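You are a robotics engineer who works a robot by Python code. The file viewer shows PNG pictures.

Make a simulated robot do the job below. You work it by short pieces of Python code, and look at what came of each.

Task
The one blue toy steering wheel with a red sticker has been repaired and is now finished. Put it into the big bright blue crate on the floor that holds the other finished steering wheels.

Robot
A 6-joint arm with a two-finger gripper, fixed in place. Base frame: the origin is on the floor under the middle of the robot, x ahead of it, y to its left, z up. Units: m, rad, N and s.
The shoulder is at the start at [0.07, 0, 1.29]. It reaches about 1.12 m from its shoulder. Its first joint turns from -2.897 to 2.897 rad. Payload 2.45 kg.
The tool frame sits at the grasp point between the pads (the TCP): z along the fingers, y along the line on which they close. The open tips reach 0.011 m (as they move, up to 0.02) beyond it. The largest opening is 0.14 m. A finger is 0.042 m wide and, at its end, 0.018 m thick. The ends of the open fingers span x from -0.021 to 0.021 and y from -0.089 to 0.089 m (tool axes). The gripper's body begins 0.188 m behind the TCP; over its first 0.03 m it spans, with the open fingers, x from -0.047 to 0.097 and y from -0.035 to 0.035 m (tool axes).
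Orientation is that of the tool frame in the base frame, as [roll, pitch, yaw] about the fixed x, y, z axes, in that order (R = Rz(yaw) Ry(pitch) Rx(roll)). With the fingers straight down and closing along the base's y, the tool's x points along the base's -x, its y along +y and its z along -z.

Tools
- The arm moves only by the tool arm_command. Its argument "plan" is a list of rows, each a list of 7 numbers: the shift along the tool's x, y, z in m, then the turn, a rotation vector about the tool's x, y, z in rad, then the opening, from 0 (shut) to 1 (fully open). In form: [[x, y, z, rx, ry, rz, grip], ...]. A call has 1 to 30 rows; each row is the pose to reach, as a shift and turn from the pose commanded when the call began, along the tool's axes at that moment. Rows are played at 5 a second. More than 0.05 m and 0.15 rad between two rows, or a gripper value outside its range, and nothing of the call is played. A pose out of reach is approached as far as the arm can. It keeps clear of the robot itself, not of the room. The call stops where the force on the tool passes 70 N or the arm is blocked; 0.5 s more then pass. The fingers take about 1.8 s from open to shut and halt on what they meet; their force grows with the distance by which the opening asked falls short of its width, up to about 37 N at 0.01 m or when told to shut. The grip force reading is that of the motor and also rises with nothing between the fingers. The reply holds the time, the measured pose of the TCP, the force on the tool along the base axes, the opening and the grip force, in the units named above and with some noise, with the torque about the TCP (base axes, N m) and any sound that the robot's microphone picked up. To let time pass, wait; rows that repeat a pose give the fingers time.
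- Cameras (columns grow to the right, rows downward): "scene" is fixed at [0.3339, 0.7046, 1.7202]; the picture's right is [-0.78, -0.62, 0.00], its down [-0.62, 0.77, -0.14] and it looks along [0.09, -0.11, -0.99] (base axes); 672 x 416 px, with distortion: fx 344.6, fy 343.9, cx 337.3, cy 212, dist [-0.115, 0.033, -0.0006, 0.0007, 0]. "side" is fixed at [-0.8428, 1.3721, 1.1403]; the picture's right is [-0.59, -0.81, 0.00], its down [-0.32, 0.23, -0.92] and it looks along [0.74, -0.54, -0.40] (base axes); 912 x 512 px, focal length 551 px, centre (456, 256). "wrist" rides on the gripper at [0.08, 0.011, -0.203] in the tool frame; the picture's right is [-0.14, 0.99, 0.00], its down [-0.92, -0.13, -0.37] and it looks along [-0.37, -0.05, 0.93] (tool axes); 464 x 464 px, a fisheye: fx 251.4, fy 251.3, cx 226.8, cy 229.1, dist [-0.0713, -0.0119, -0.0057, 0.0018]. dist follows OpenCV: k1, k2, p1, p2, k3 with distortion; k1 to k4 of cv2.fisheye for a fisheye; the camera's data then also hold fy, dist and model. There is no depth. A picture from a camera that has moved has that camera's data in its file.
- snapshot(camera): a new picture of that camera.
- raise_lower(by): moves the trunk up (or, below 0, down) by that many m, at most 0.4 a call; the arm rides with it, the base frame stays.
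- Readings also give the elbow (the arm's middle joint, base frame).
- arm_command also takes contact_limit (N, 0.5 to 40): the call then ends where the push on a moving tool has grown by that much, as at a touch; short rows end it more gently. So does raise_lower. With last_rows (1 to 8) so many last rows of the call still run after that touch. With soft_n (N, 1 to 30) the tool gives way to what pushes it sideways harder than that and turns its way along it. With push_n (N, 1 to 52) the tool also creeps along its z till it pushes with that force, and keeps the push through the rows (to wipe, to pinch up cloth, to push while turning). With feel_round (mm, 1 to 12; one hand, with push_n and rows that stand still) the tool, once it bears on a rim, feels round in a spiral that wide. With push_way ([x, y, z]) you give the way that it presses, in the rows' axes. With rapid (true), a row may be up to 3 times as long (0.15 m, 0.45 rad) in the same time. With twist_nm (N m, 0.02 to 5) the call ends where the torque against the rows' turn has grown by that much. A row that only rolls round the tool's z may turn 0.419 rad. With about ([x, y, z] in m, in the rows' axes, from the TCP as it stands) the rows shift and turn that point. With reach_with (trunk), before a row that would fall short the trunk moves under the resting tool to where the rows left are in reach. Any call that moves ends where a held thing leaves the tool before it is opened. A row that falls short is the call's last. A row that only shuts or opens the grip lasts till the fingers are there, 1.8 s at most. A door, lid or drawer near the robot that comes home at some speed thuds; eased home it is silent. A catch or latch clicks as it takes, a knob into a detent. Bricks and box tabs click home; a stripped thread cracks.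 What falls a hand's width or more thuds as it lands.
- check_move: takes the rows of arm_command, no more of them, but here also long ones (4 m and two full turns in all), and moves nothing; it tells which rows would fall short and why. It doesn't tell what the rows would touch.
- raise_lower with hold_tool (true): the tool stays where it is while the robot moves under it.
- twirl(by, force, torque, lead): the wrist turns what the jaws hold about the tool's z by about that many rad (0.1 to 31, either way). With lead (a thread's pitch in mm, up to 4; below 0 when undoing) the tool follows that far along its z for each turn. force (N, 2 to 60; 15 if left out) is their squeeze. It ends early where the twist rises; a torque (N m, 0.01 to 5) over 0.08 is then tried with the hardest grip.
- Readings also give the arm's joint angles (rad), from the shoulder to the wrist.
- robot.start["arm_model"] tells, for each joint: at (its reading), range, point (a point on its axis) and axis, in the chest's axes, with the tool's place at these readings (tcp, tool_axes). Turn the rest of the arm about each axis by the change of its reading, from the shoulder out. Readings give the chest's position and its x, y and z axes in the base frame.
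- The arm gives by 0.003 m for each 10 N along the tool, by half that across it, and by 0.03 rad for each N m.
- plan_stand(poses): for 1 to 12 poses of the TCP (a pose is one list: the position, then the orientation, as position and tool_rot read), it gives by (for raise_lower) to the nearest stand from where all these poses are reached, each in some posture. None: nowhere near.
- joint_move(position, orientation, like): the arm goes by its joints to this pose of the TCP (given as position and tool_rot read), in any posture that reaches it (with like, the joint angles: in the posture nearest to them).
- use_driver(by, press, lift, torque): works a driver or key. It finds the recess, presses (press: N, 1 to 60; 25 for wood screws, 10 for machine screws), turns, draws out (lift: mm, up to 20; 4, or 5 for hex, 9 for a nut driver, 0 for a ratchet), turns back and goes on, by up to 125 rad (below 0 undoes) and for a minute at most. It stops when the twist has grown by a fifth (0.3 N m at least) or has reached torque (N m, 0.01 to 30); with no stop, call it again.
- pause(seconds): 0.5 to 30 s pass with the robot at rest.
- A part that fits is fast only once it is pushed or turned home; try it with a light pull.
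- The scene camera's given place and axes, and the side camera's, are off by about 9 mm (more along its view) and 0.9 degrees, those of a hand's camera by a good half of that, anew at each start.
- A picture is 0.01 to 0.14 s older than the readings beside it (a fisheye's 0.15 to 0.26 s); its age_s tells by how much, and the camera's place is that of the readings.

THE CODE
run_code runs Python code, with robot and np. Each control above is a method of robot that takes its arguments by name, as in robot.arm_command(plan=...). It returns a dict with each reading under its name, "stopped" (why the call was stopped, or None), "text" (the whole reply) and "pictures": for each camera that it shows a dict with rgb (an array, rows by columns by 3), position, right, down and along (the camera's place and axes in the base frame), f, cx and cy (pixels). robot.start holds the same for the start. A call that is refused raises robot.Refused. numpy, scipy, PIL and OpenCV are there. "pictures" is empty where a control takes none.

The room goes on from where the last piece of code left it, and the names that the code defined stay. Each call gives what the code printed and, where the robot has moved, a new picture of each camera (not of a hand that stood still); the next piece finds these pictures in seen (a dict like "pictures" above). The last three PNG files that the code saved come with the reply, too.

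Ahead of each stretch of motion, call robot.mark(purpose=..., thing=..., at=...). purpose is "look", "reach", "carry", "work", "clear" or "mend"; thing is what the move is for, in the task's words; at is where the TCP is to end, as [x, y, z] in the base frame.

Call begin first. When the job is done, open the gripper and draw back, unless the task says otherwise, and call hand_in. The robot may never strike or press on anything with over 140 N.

Request:
begin()

```text
The code runs in /workdir/runs/start0.
time_s: 0.0
position: [0.1906, 0.4886, 0.9916]
tool_rot: [-3.14, -0.001, -3.138]
wrist_force: [-0.1, 1.5, -0.7]
wrist_torque: [0.01, -0.03, -0.01]
opening: 0.14
gripper_force: 0.0
joint angles: [-1.33, 0.586, 0.0, 1.991, 0.0, 0.564, 1.328]
elbow: [0.1331, 0.2545, 1.6137]
trunk travel left (down, up): [-0.1, 0.13]
chest position: [0.0398, -0.0005, 1.2894]
chest axes: [[1.0, 0.0004, 0.0], [-0.0004, 1.0, 0.0], [0.0, 0.0, 1.0]]
at 0 s; pictures: scene, wrist, side
```

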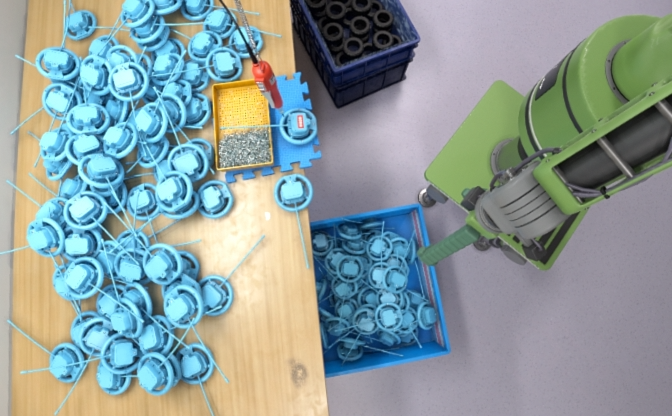

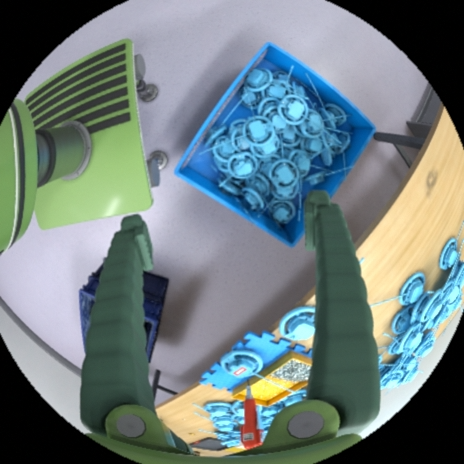

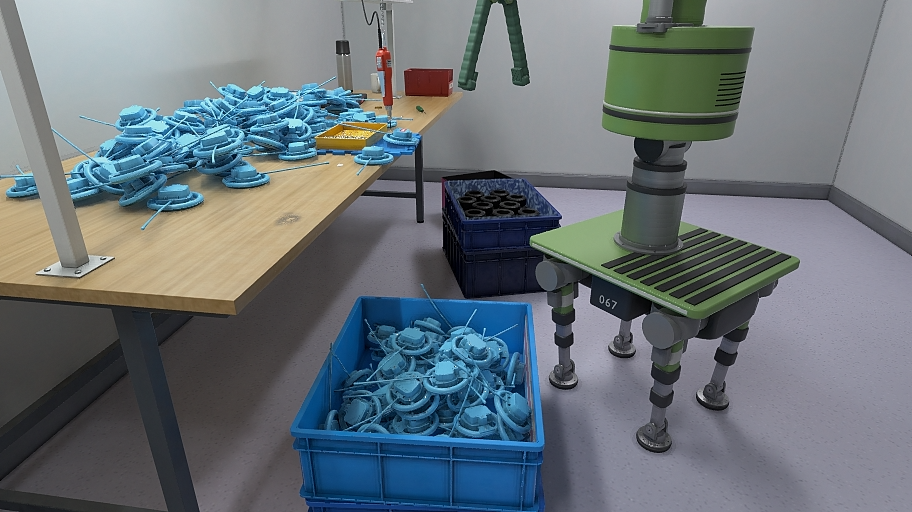

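```python
import cv2, numpy as np
from PIL import Image
print(robot.start.keys())
P=robot.start['pictures']
for k,v in P.items():
    print(k,{a:(b if a!='rgb' else b.shape) for a,b in v.items()})
print(robot.start['arm_model'])
def crop(im,x0,y0,x1,y1,s,name):
    c=im[y0:y1,x0:x1]
    c=cv2.resize(c,None,fx=s,fy=s,interpolation=cv2.INTER_CUBIC)
    Image.fromarray(c).save(name)
crop(P['scene']['rgb'],200,40,340,230,6,'a.png')
crop(P['side']['rgb'],300,70,460,190,7,'b.png')
crop(P['wrist']['rgb'],180,290,340,460,6,'c.png')
```

```text
dict_keys(['stopped', 'text', 'time_s', 'position', 'tool_rot', 'wrist_force', 'wrist_torque', 'opening', 'gripper_force', 'joint angles', 'elbow', 'trunk travel left (down, up)', 'chest position', 'chest axes', 'pictures', 'arm_model'])
scene {'position': array([0.3339, 0.7046, 1.7202]), 'right': array([-0.7807, -0.6249,  0.    ]), 'down': array([-0.6186,  0.7728, -0.1417]), 'along': array([ 0.0886, -0.1106, -0.9899]), 'f': 344.6, 'cx': 337.3, 'cy': 212.0, 'fy': 343.9, 'dist': array([-0.115 ,  0.033 , -0.0006,  0.0007,  0.    ]), 'model': 'radial', 'age_s': 0.026, 'rgb': (416, 672, 3)}
wrist {'position': array([0.1102, 0.4989, 1.1944]), 'right': array([ 0.1371,  0.9905, -0.    ]), 'down': array([ 0.9209, -0.1274,  0.3685]), 'along': array([ 0.3651, -0.0506, -0.9296]), 'f': 251.4, 'cx': 226.8, 'cy': 229.1, 'fy': 251.3, 'dist': array([-0.0713, -0.0119, -0.0057,  0.0018]), 'model': 'fisheye', 'age_s': 0.207, 'rgb': (464, 464, 3)}
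side {'position': array([-0.8428,  1.3721,  1.1403]), 'right': array([-0.5899, -0.8075,  0.    ]), 'down': array([-0.3217,  0.235 , -0.9172]), 'along': array([ 0.7406, -0.5411, -0.3984]), 'f': 551.1, 'cx': 456.0, 'cy': 256.0, 'age_s': 0.021, 'rgb': (512, 912, 3)}
{'at': [-1.32924, 0.58643, 0.0, 1.99072, 0.0, 0.56444, 1.32872], 'range': [[-2.86234, 2.86234], [-1.46608, 2.05949], [0.0, 0.0], [0.03491, 2.56563], [-2.86234, 2.86234], [-2.00713, 2.00713], [-3.00197, 3.00197]], 'point': [[0.03, 0.0, -0.175], [0.03, 0.0, 0.0], [0.0465, 0.0671, 0.1039], [0.0931, 0.2559, 0.3243], [0.1169, 0.3526, 0.2419], [0.1503, 0.4882, 0.0213], [0.1503, 0.4882, -0.0487]], 'axis': [[0.0, 0.0, -1.0], [-0.971, 0.2393, 0.0], [0.0, 0.0, 0.0], [-0.971, 0.2393, 0.0], [0.128, 0.5195, -0.8448], [-0.971, 0.2392, 0.0], [0.0, 0.0001, -1.0]], 'slides': [False, False, False, False, False, False, False], 'tcp': [0.1503, 0.4883, -0.2987], 'tool_axes': [[-1.0, -0.0005, 0.0], [-0.0005, 1.0, 0.0001], [0.0, 0.0001, -1.0]]}
at 0 s; pictures: a.png, b.png, c.png
```

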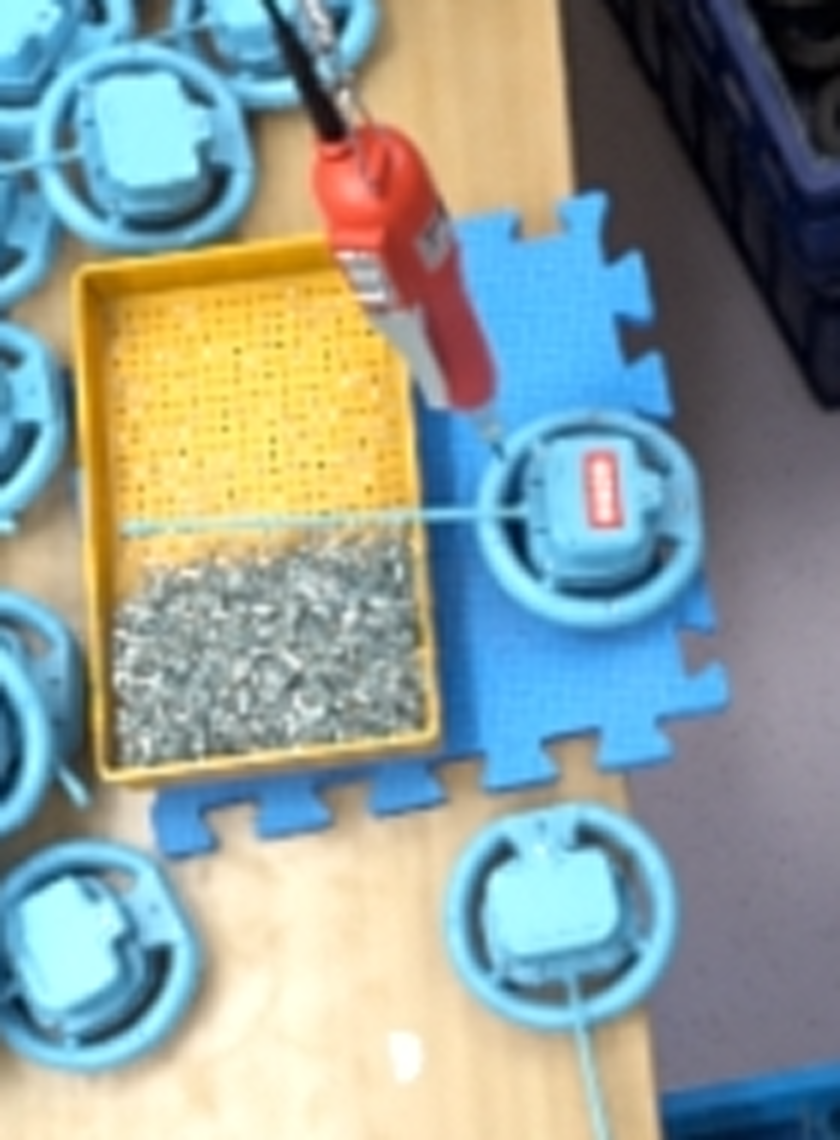

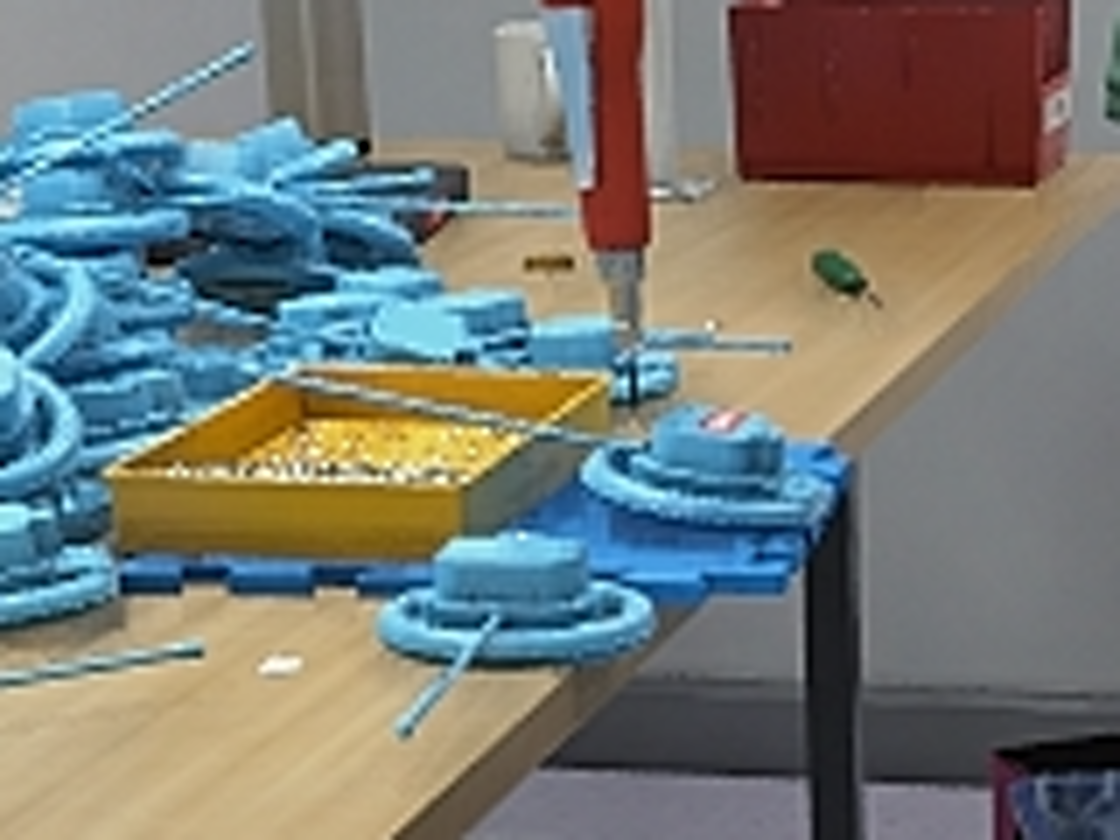

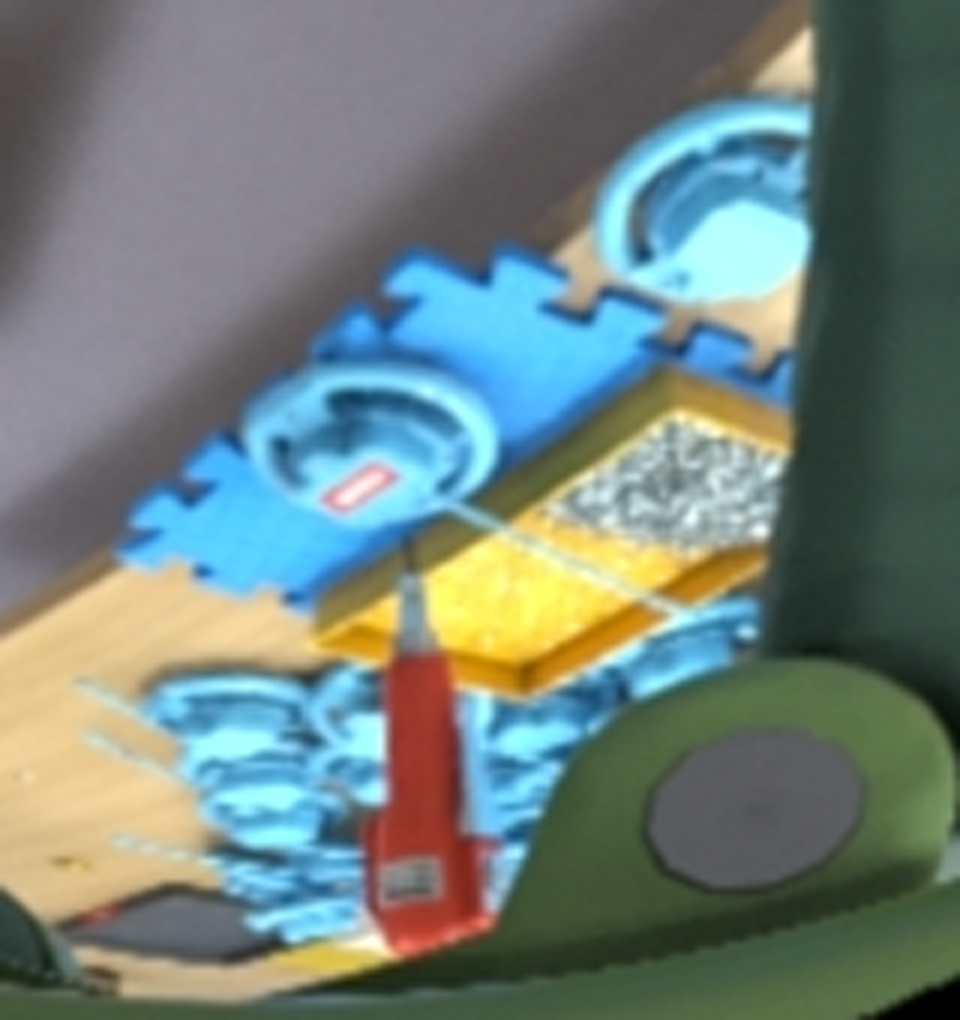

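```python
from scipy.spatial.transform import Rotation as Rot
from scipy.optimize import least_squares
def Kd(c):
    K=np.array([[c['f'],0,c['cx']],[0,c.get('fy',c['f']),c['cy']],[0,0,1.]])
    return K
def RC(c):
    M=np.array([c['right'],c['down'],c['along']])
    u,s,vt=np.linalg.svd(M); return u@vt
def ray(c,u,v):
    K=Kd(c); p=np.array([[[u,v]]],float)
    m=c.get('model')
    if m=='fisheye': n=cv2.fisheye.undistortPoints(p,K,np.array(c['dist'],float))[0,0]
    elif m=='radial': n=cv2.undistortPointsIter(p,K,np.array(c['dist'],float),None,None,(3,100,1e-9))[0,0]
    else: n=np.array([(u-c['cx'])/c['f'],(v-c['cy'])/c['f']])
    d=RC(c).T@np.array([n[0],n[1],1]); return np.array(c['position']),d/np.linalg.norm(d)
def proj(c,X):
    X=np.atleast_2d(X).astype(float); Y=(X-c['position'])@RC(c).T; K=Kd(c); m=c.get('model')
    if m=='fisheye':
        r=np.hypot(Y[:,0],Y[:,1]); th=np.arctan2(r,Y[:,2]); k=c['dist']
        td=th*(1+k[0]*th**2+k[1]*th**4+k[2]*th**6+k[3]*th**8)
        return np.c_[K[0,0]*td*Y[:,0]/r+K[0,2],K[1,1]*td*Y[:,1]/r+K[1,2]]
    d=np.array(c['dist'],float) if m=='radial' else np.zeros(5)
    return cv2.projectPoints(Y,np.zeros(3),np.zeros(3),K,d)[0][:,0]
def tri(obs):
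    A=np.zeros((3,3));b=np.zeros(3)
    for c,(u,v) in obs:
        o,d=ray(c,u,v); M=np.eye(3)-np.outer(d,d); A+=M;b+=M@o
    X=np.linalg.solve(A,b)
    return X.round(4),[ (proj(c,X)[0]-np.array(p)).round(1) for c,p in obs]
def onz(c,u,v,z):
    o,d=ray(c,u,v); return o+d*(z-o[2])/d[2]
S,D,W=P['scene'],P['side'],P['wrist']
a=lambda x,y:(200+(x+.5)/6-.5,40+(y+.5)/6-.5)
b=lambda x,y:(300+(x+.5)/7-.5,70+(y+.5)/7-.5)
c=lambda x,y:(180+(x+.5)/6-.5,290+(y+.5)/6-.5)
pts={'sticker':[(S,a(602,488)),(D,b(724,421)),(W,c(358,488))],
'anttip':[(S,a(124,528)),(D,b(280,377))],
'antbase':[(S,a(528,513)),(D,b(645,446)),(W,c(437,503))],
'drvtip':[(S,a(503,460)),(D,b(634,402)),(W,c(408,537))],
'drvredbot':[(S,a(470,400)),(D,b(620,250)),(W,c(418,655))],
'tray near R top':[(S,a(437,742)),(D,b(463,483)),(W,c(675,412))],
'tray near L top':[(S,a(103,778)),(D,b(107,472))],
'tray far L top':[(S,a(77,270)),(D,b(297,367)),(W,c(527,695))],
'other ant tip':[(S,(308,267)),(D,b(403,735))],
'crate1':[(S,(418.5,204.5)),(D,(531,301)),(W,(176,172))],
'crate2':[(S,(450,352)),(D,(544,448)),(W,(268,43))],
'crate3':[(D,(292,432)),(W,(375,128))],
'crate4':[(D,(360,297)),(W,(294,246))],
}
for k,v in pts.items(): print(k,*tri(v))
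crop(S['rgb'],290,180,470,400,5,'a.png')
crop(D['rgb'],270,270,570,512,4,'b.png')
crop(W['rgb'],160,30,390,260,5,'c.png')
```

```text
sticker [0.6627 0.4654 0.8094] [array([-0.8, -1.2]), array([3.5, 1.4]), array([3.9, 0.9])]
anttip [0.8142 0.6222 0.828 ] [array([ 0.2, -0.1]), array([-0.2, -0. ])]
antbase [0.6864 0.4957 0.8013] [array([-1.4, -1.2]), array([2.8, 0.3]), array([ 2.6, -0.6])]
drvtip [0.7078 0.4843 0.8122] [array([-1. , -1.2]), array([3.9, 1.7]), array([4., 1.])]
drvredbot [0.711  0.4864 0.8797] [array([-0.9, -2. ]), array([3.8, 1.6]), array([4.7, 0.5])]
tray near R top [0.6476 0.6058 0.8004] [array([-1.1, -1.7]), array([3.5, 1.5]), array([3.9, 0.2])]
tray near L top [0.7557 0.7242 0.8051] [array([-2.4,  1. ]), array([2.4, 0.4])]
tray far L top [0.9484 0.5366 0.7981] [array([-2. , -0.9]), array([4.1, 2. ]), array([2.8, 0.7])]
other ant tip [0.3886 0.7721 0.7769] [array([-2. ,  0.9]), array([2.3, 0.1])]
crate1 [0.2146 0.3155 0.3485] [array([ 1.6, -0.5]), array([0.7, 0.4]), array([2.1, 1.2])]
crate2 [-0.2414  0.7045  0.3278] [array([ 0.4, -1.1]), array([1.8, 0.5]), array([2. , 0.3])]
crate3 [0.1059 1.1031 0.3275] [array([3. , 1.3]), array([1.3, 1. ])]
crate4 [0.5606 0.7086 0.3348] [array([2.3, 1.1]), array([1.6, 1.3])]
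at 0 s; pictures: a.png, b.png, c.png
```

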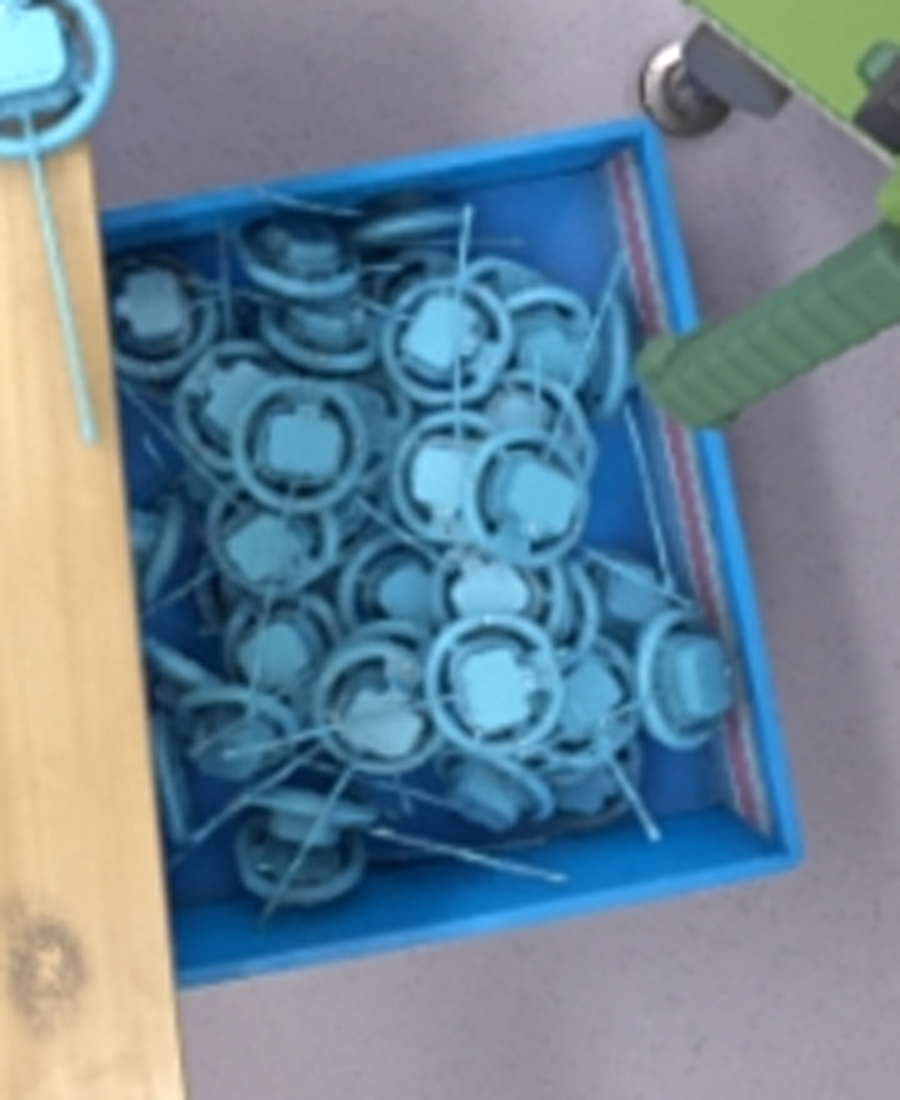

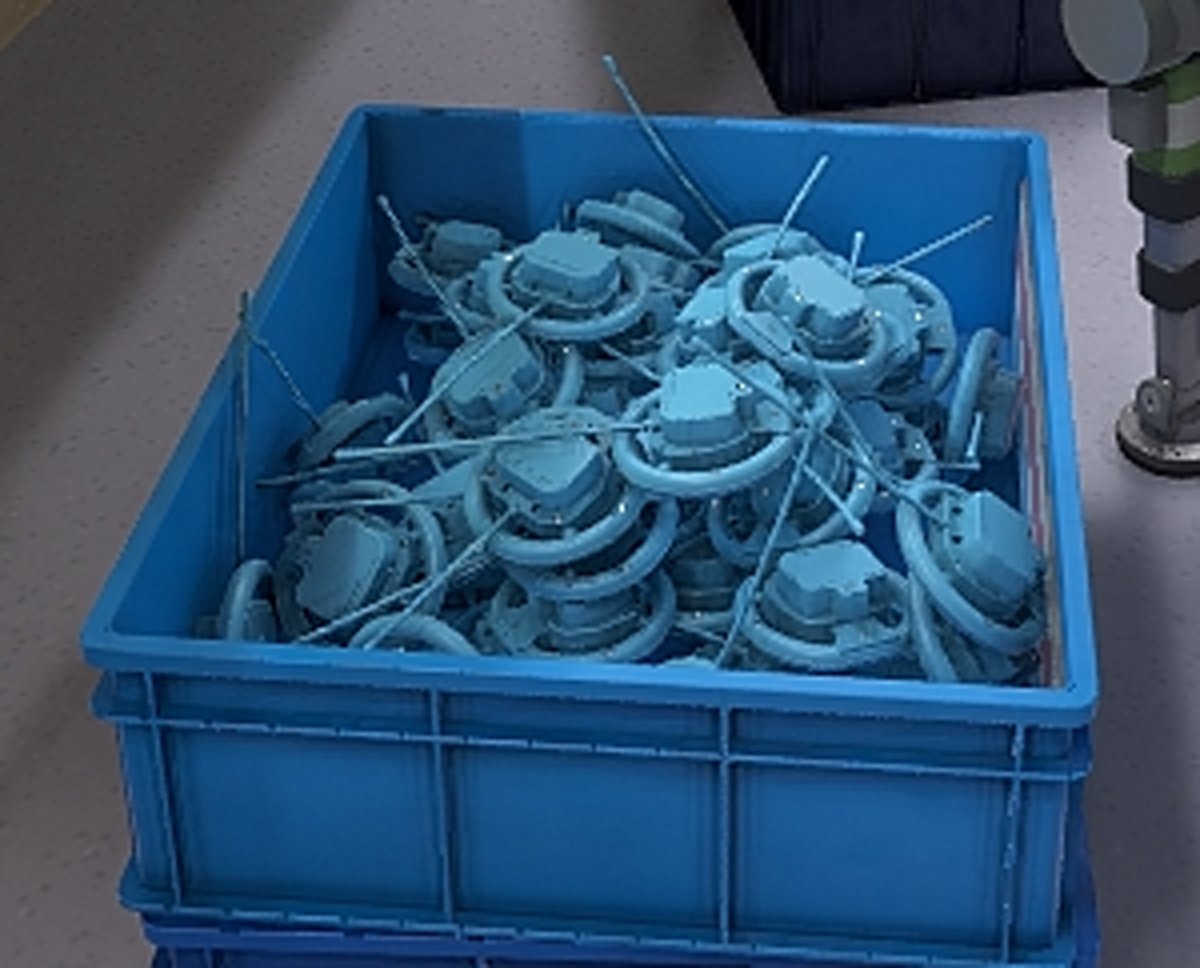

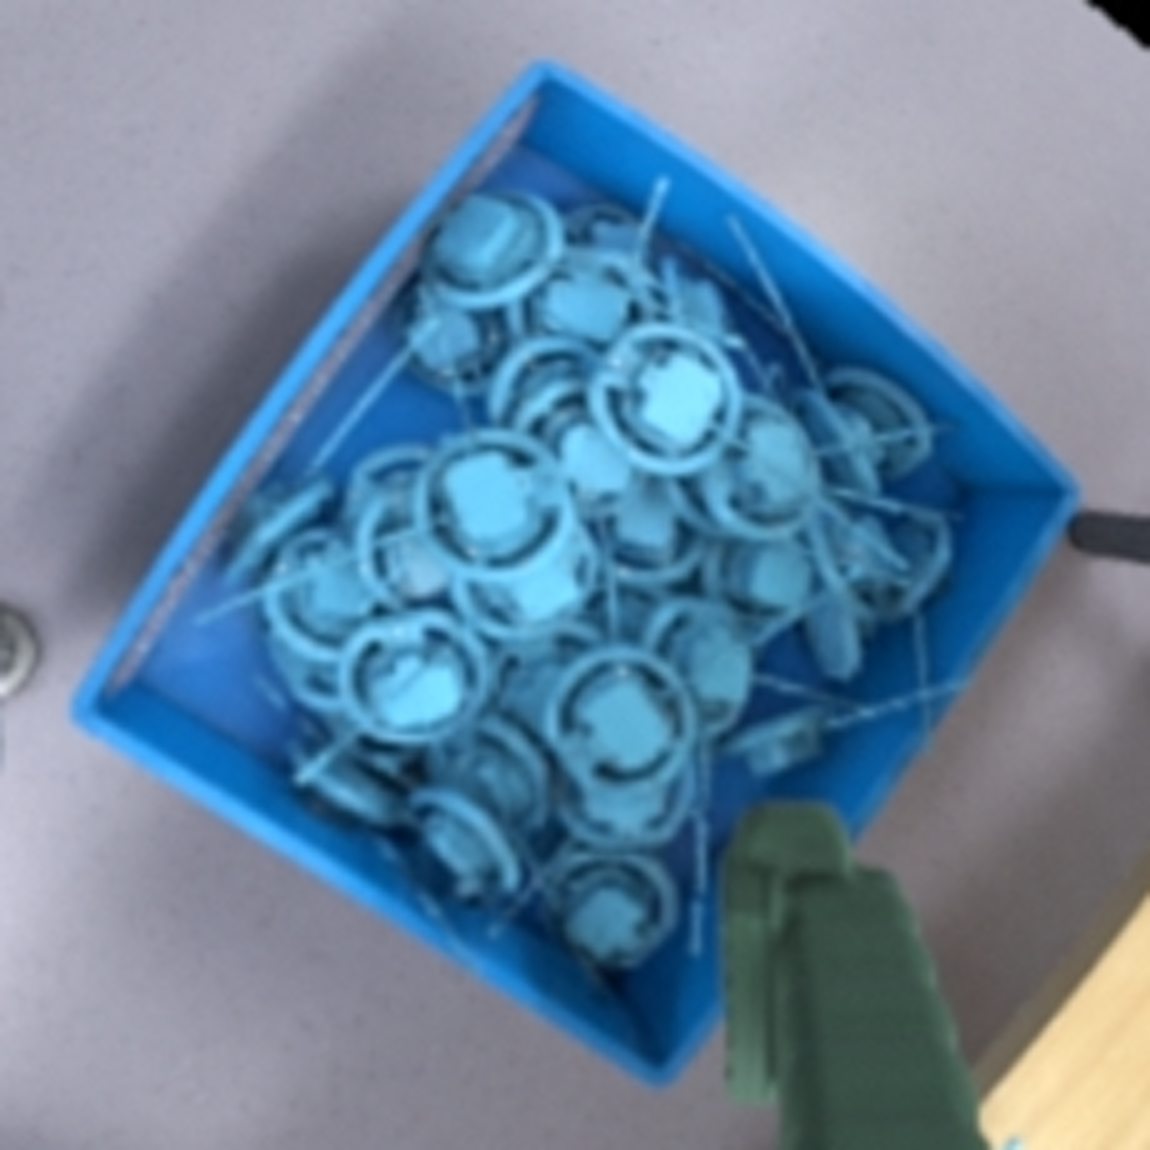

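```python
def avgshot(cam,n=6):
    ims=[]
    for i in range(n):
        r=robot.snapshot(camera=cam); p=r['pictures'][cam]; ims.append(p['rgb'].astype(float))
    p=dict(p); p['rgb']=np.clip(np.mean(ims,0),0,255).astype(np.uint8); return p
S=avgshot('scene');D=avgshot('side');W=avgshot('wrist')
def cropg(im,x0,y0,x1,y1,s,name,step=10,marks=None):
    c=cv2.resize(im[y0:y1,x0:x1],None,fx=s,fy=s,interpolation=cv2.INTER_LANCZOS4).copy()
    for x in range((x0//step+1)*step,x1,step):
        X=int((x-x0+.5)*s); cv2.line(c,(X,0),(X,10),(255,255,0),1); cv2.putText(c,str(x),(X-14,24),0,0.45,(255,0,255),1)
    for y in range((y0//step+1)*step,y1,step):
        Y=int((y-y0+.5)*s); cv2.line(c,(0,Y),(10,Y),(255,255,0),1); cv2.putText(c,str(y),(12,Y+4),0,0.45,(255,0,255),1)
    if marks is not None:
        for M,col in marks:
            for u,v in M: cv2.circle(c,(int(round((u-x0+.5)*s)),int(round((v-y0+.5)*s))),2,col,-1)
    Image.fromarray(c).save(name)
cropg(S['rgb'],255,85,325,155,14,'a.png')
cropg(D['rgb'],365,100,435,160,16,'b.png')
cropg(D['rgb'],320,0,560,130,5,'c.png')
print(W['position'],W['along'])
```

```text
[0.1102 0.4989 1.1944] [ 0.3651 -0.0506 -0.9296]
at 0 s; pictures: a.png, b.png, c.png
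```

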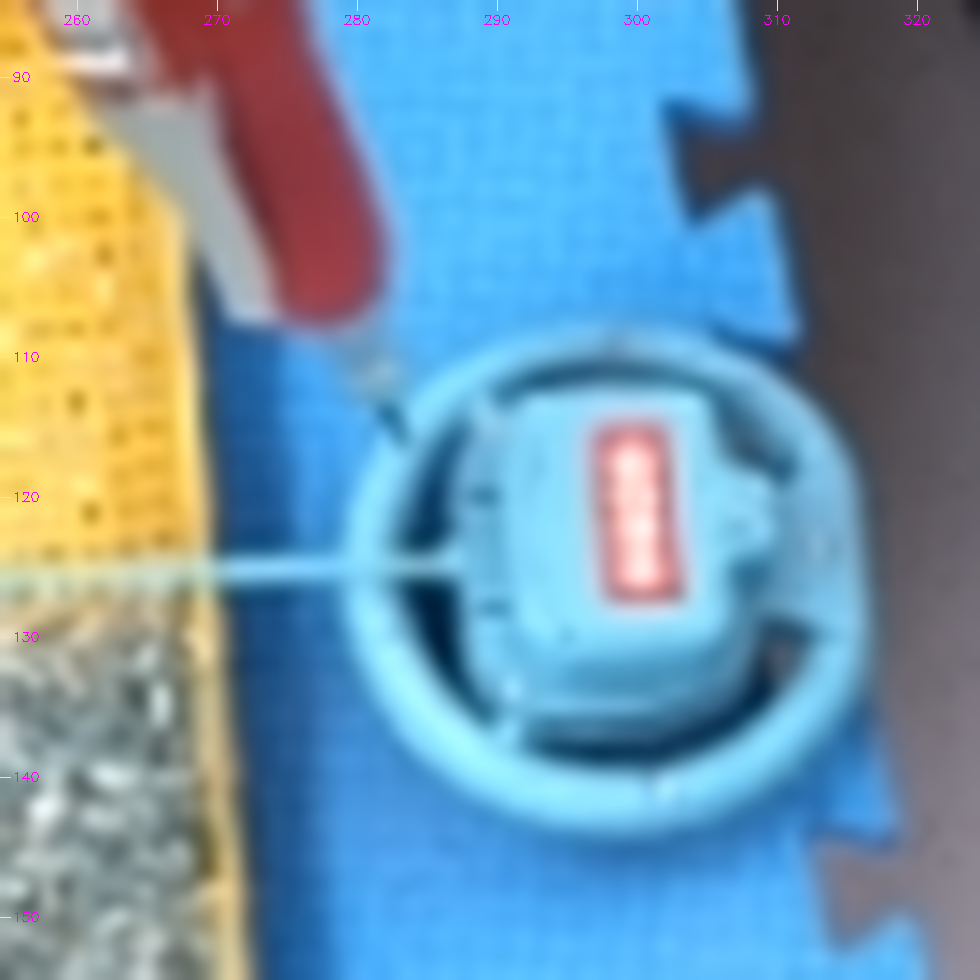

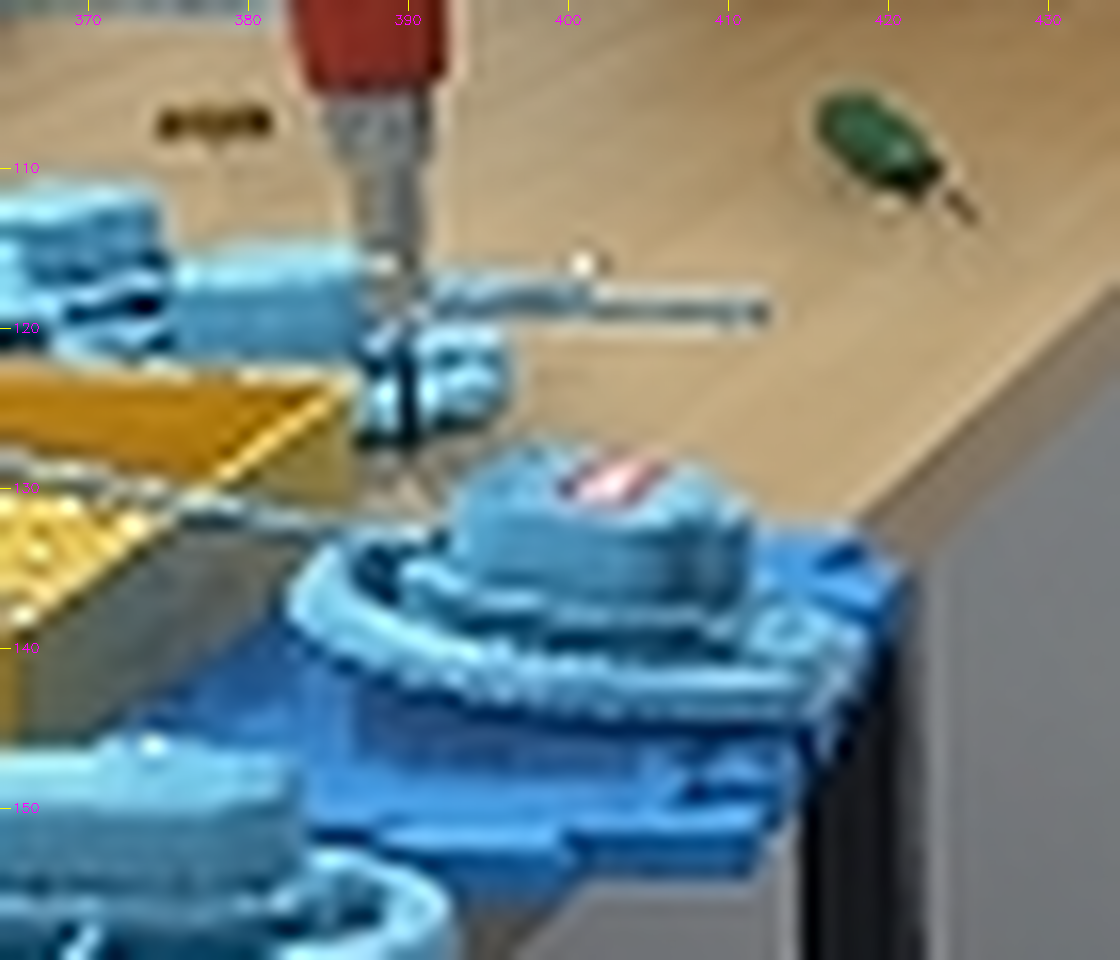

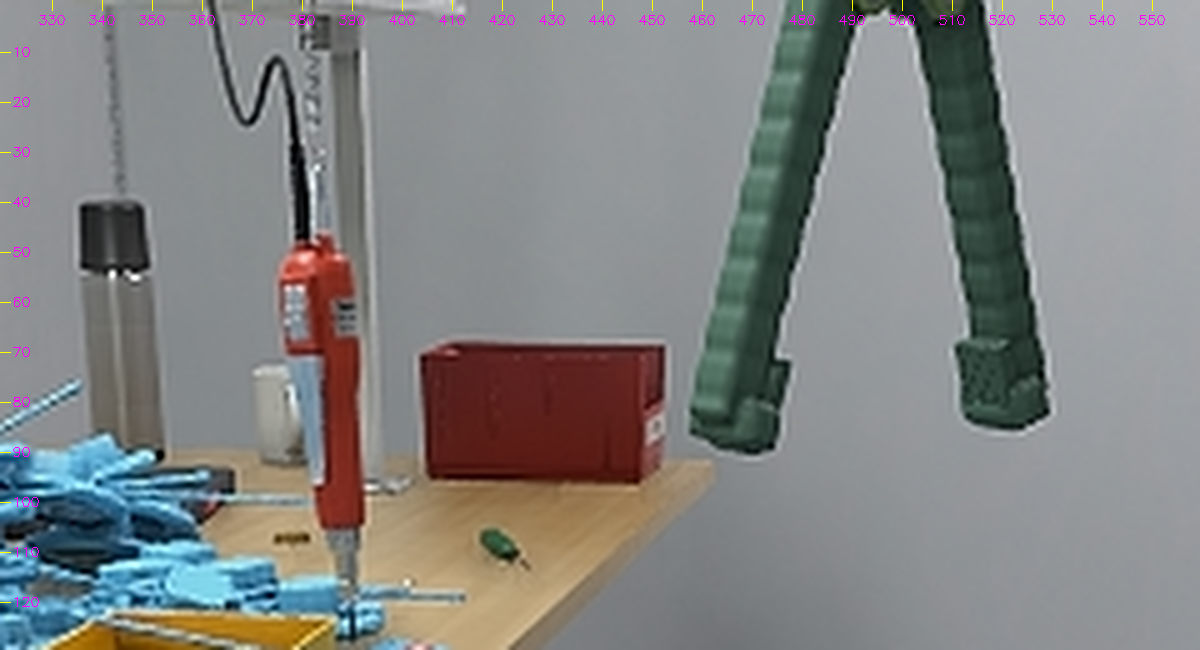

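```python
st=robot.start
p0=np.array(st['position']);R0=Rot.from_euler('xyz',st['tool_rot']).as_matrix()
tips=np.array([[x,y,0.011] for x in(-.021,.021) for y in(-.089,-.07,.07,.089)])
TW=p0+tips@R0.T
cropg(D['rgb'],450,55,540,100,12,'a.png',marks=[(proj(D,TW),(255,0,0))])
cropg(S['rgb'],400,210,490,290,12,'b.png',marks=[(proj(S,TW),(255,0,0))])
cropg(W['rgb'],100,170,360,280,5,'c.png',marks=[(proj(W,TW),(255,0,0))])
print(proj(D,TW),proj(S,TW),proj(W,TW))
```

```text
[[521.53988296  86.56838634]
 [515.83901196  87.11211596]
 [471.00868851  91.3878792 ]
 [464.51225278  92.00748707]
 [533.29923637  88.17013911]
 [527.5565336   88.73899523]
 [482.32681163  93.21932538]
 [475.76211137  93.86960628]] [[465.74505462 187.12585691]
 [460.9426047  193.6571388 ]
 [423.94986573 243.37320937]
 [418.72667733 250.30817653]
 [480.74401683 198.69276081]
 [475.99392798 205.28225821]
 [439.34635868 255.39014017]
 [434.16333597 262.37261527]] [[143.18673265 256.4024076 ]
 [160.35341325 254.49566915]
 [302.72941439 236.03348629]
 [320.66684944 233.36844375]
 [132.15064621 217.47990734]
 [149.96504332 214.50130353]
 [301.03550768 193.7807823 ]
 [320.01795266 191.74936641]]
at 0 s; pictures: a.png, b.png, c.png
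```

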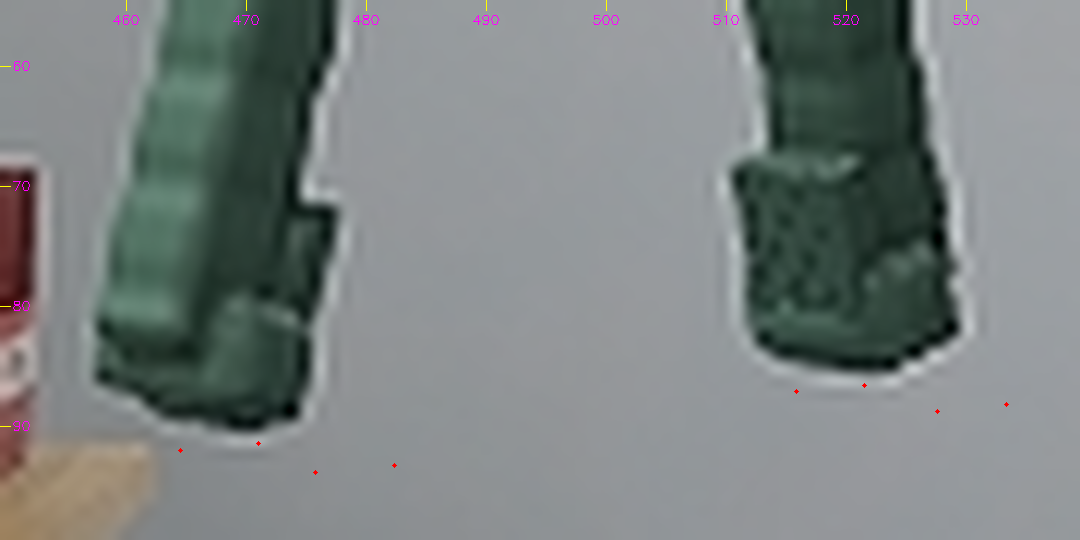

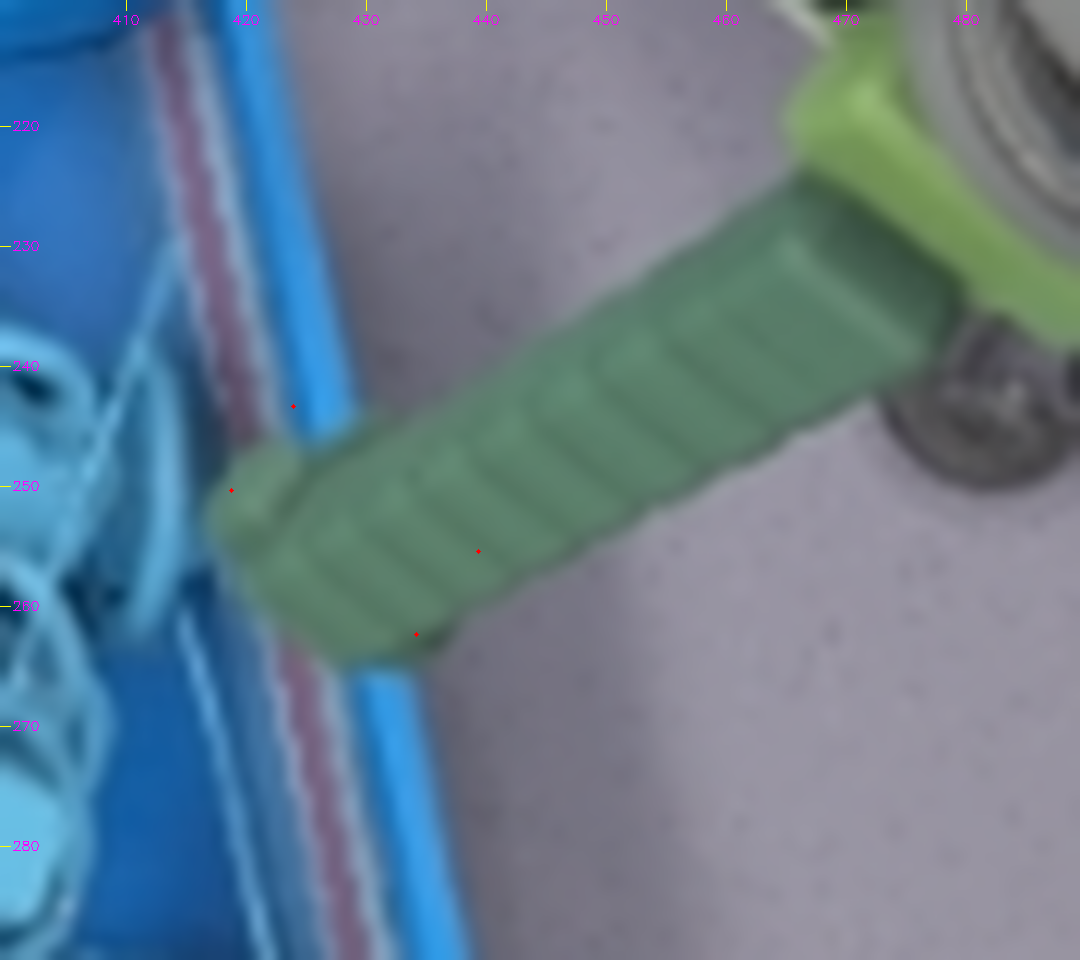

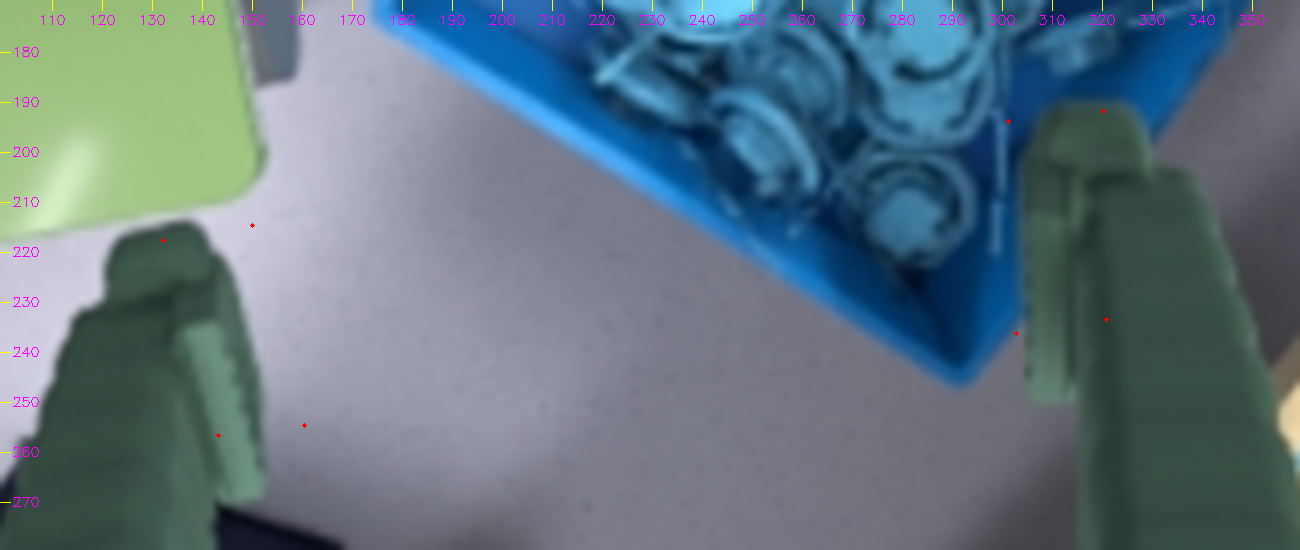

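```python
cropg(W['rgb'],205,330,315,420,10,'a.png')
cropg(S['rgb'],205,70,335,225,8,'b.png')
cropg(D['rgb'],275,112,425,228,8,'c.png')
```

```text
at 0 s; pictures: a.png, b.png, c.png
```

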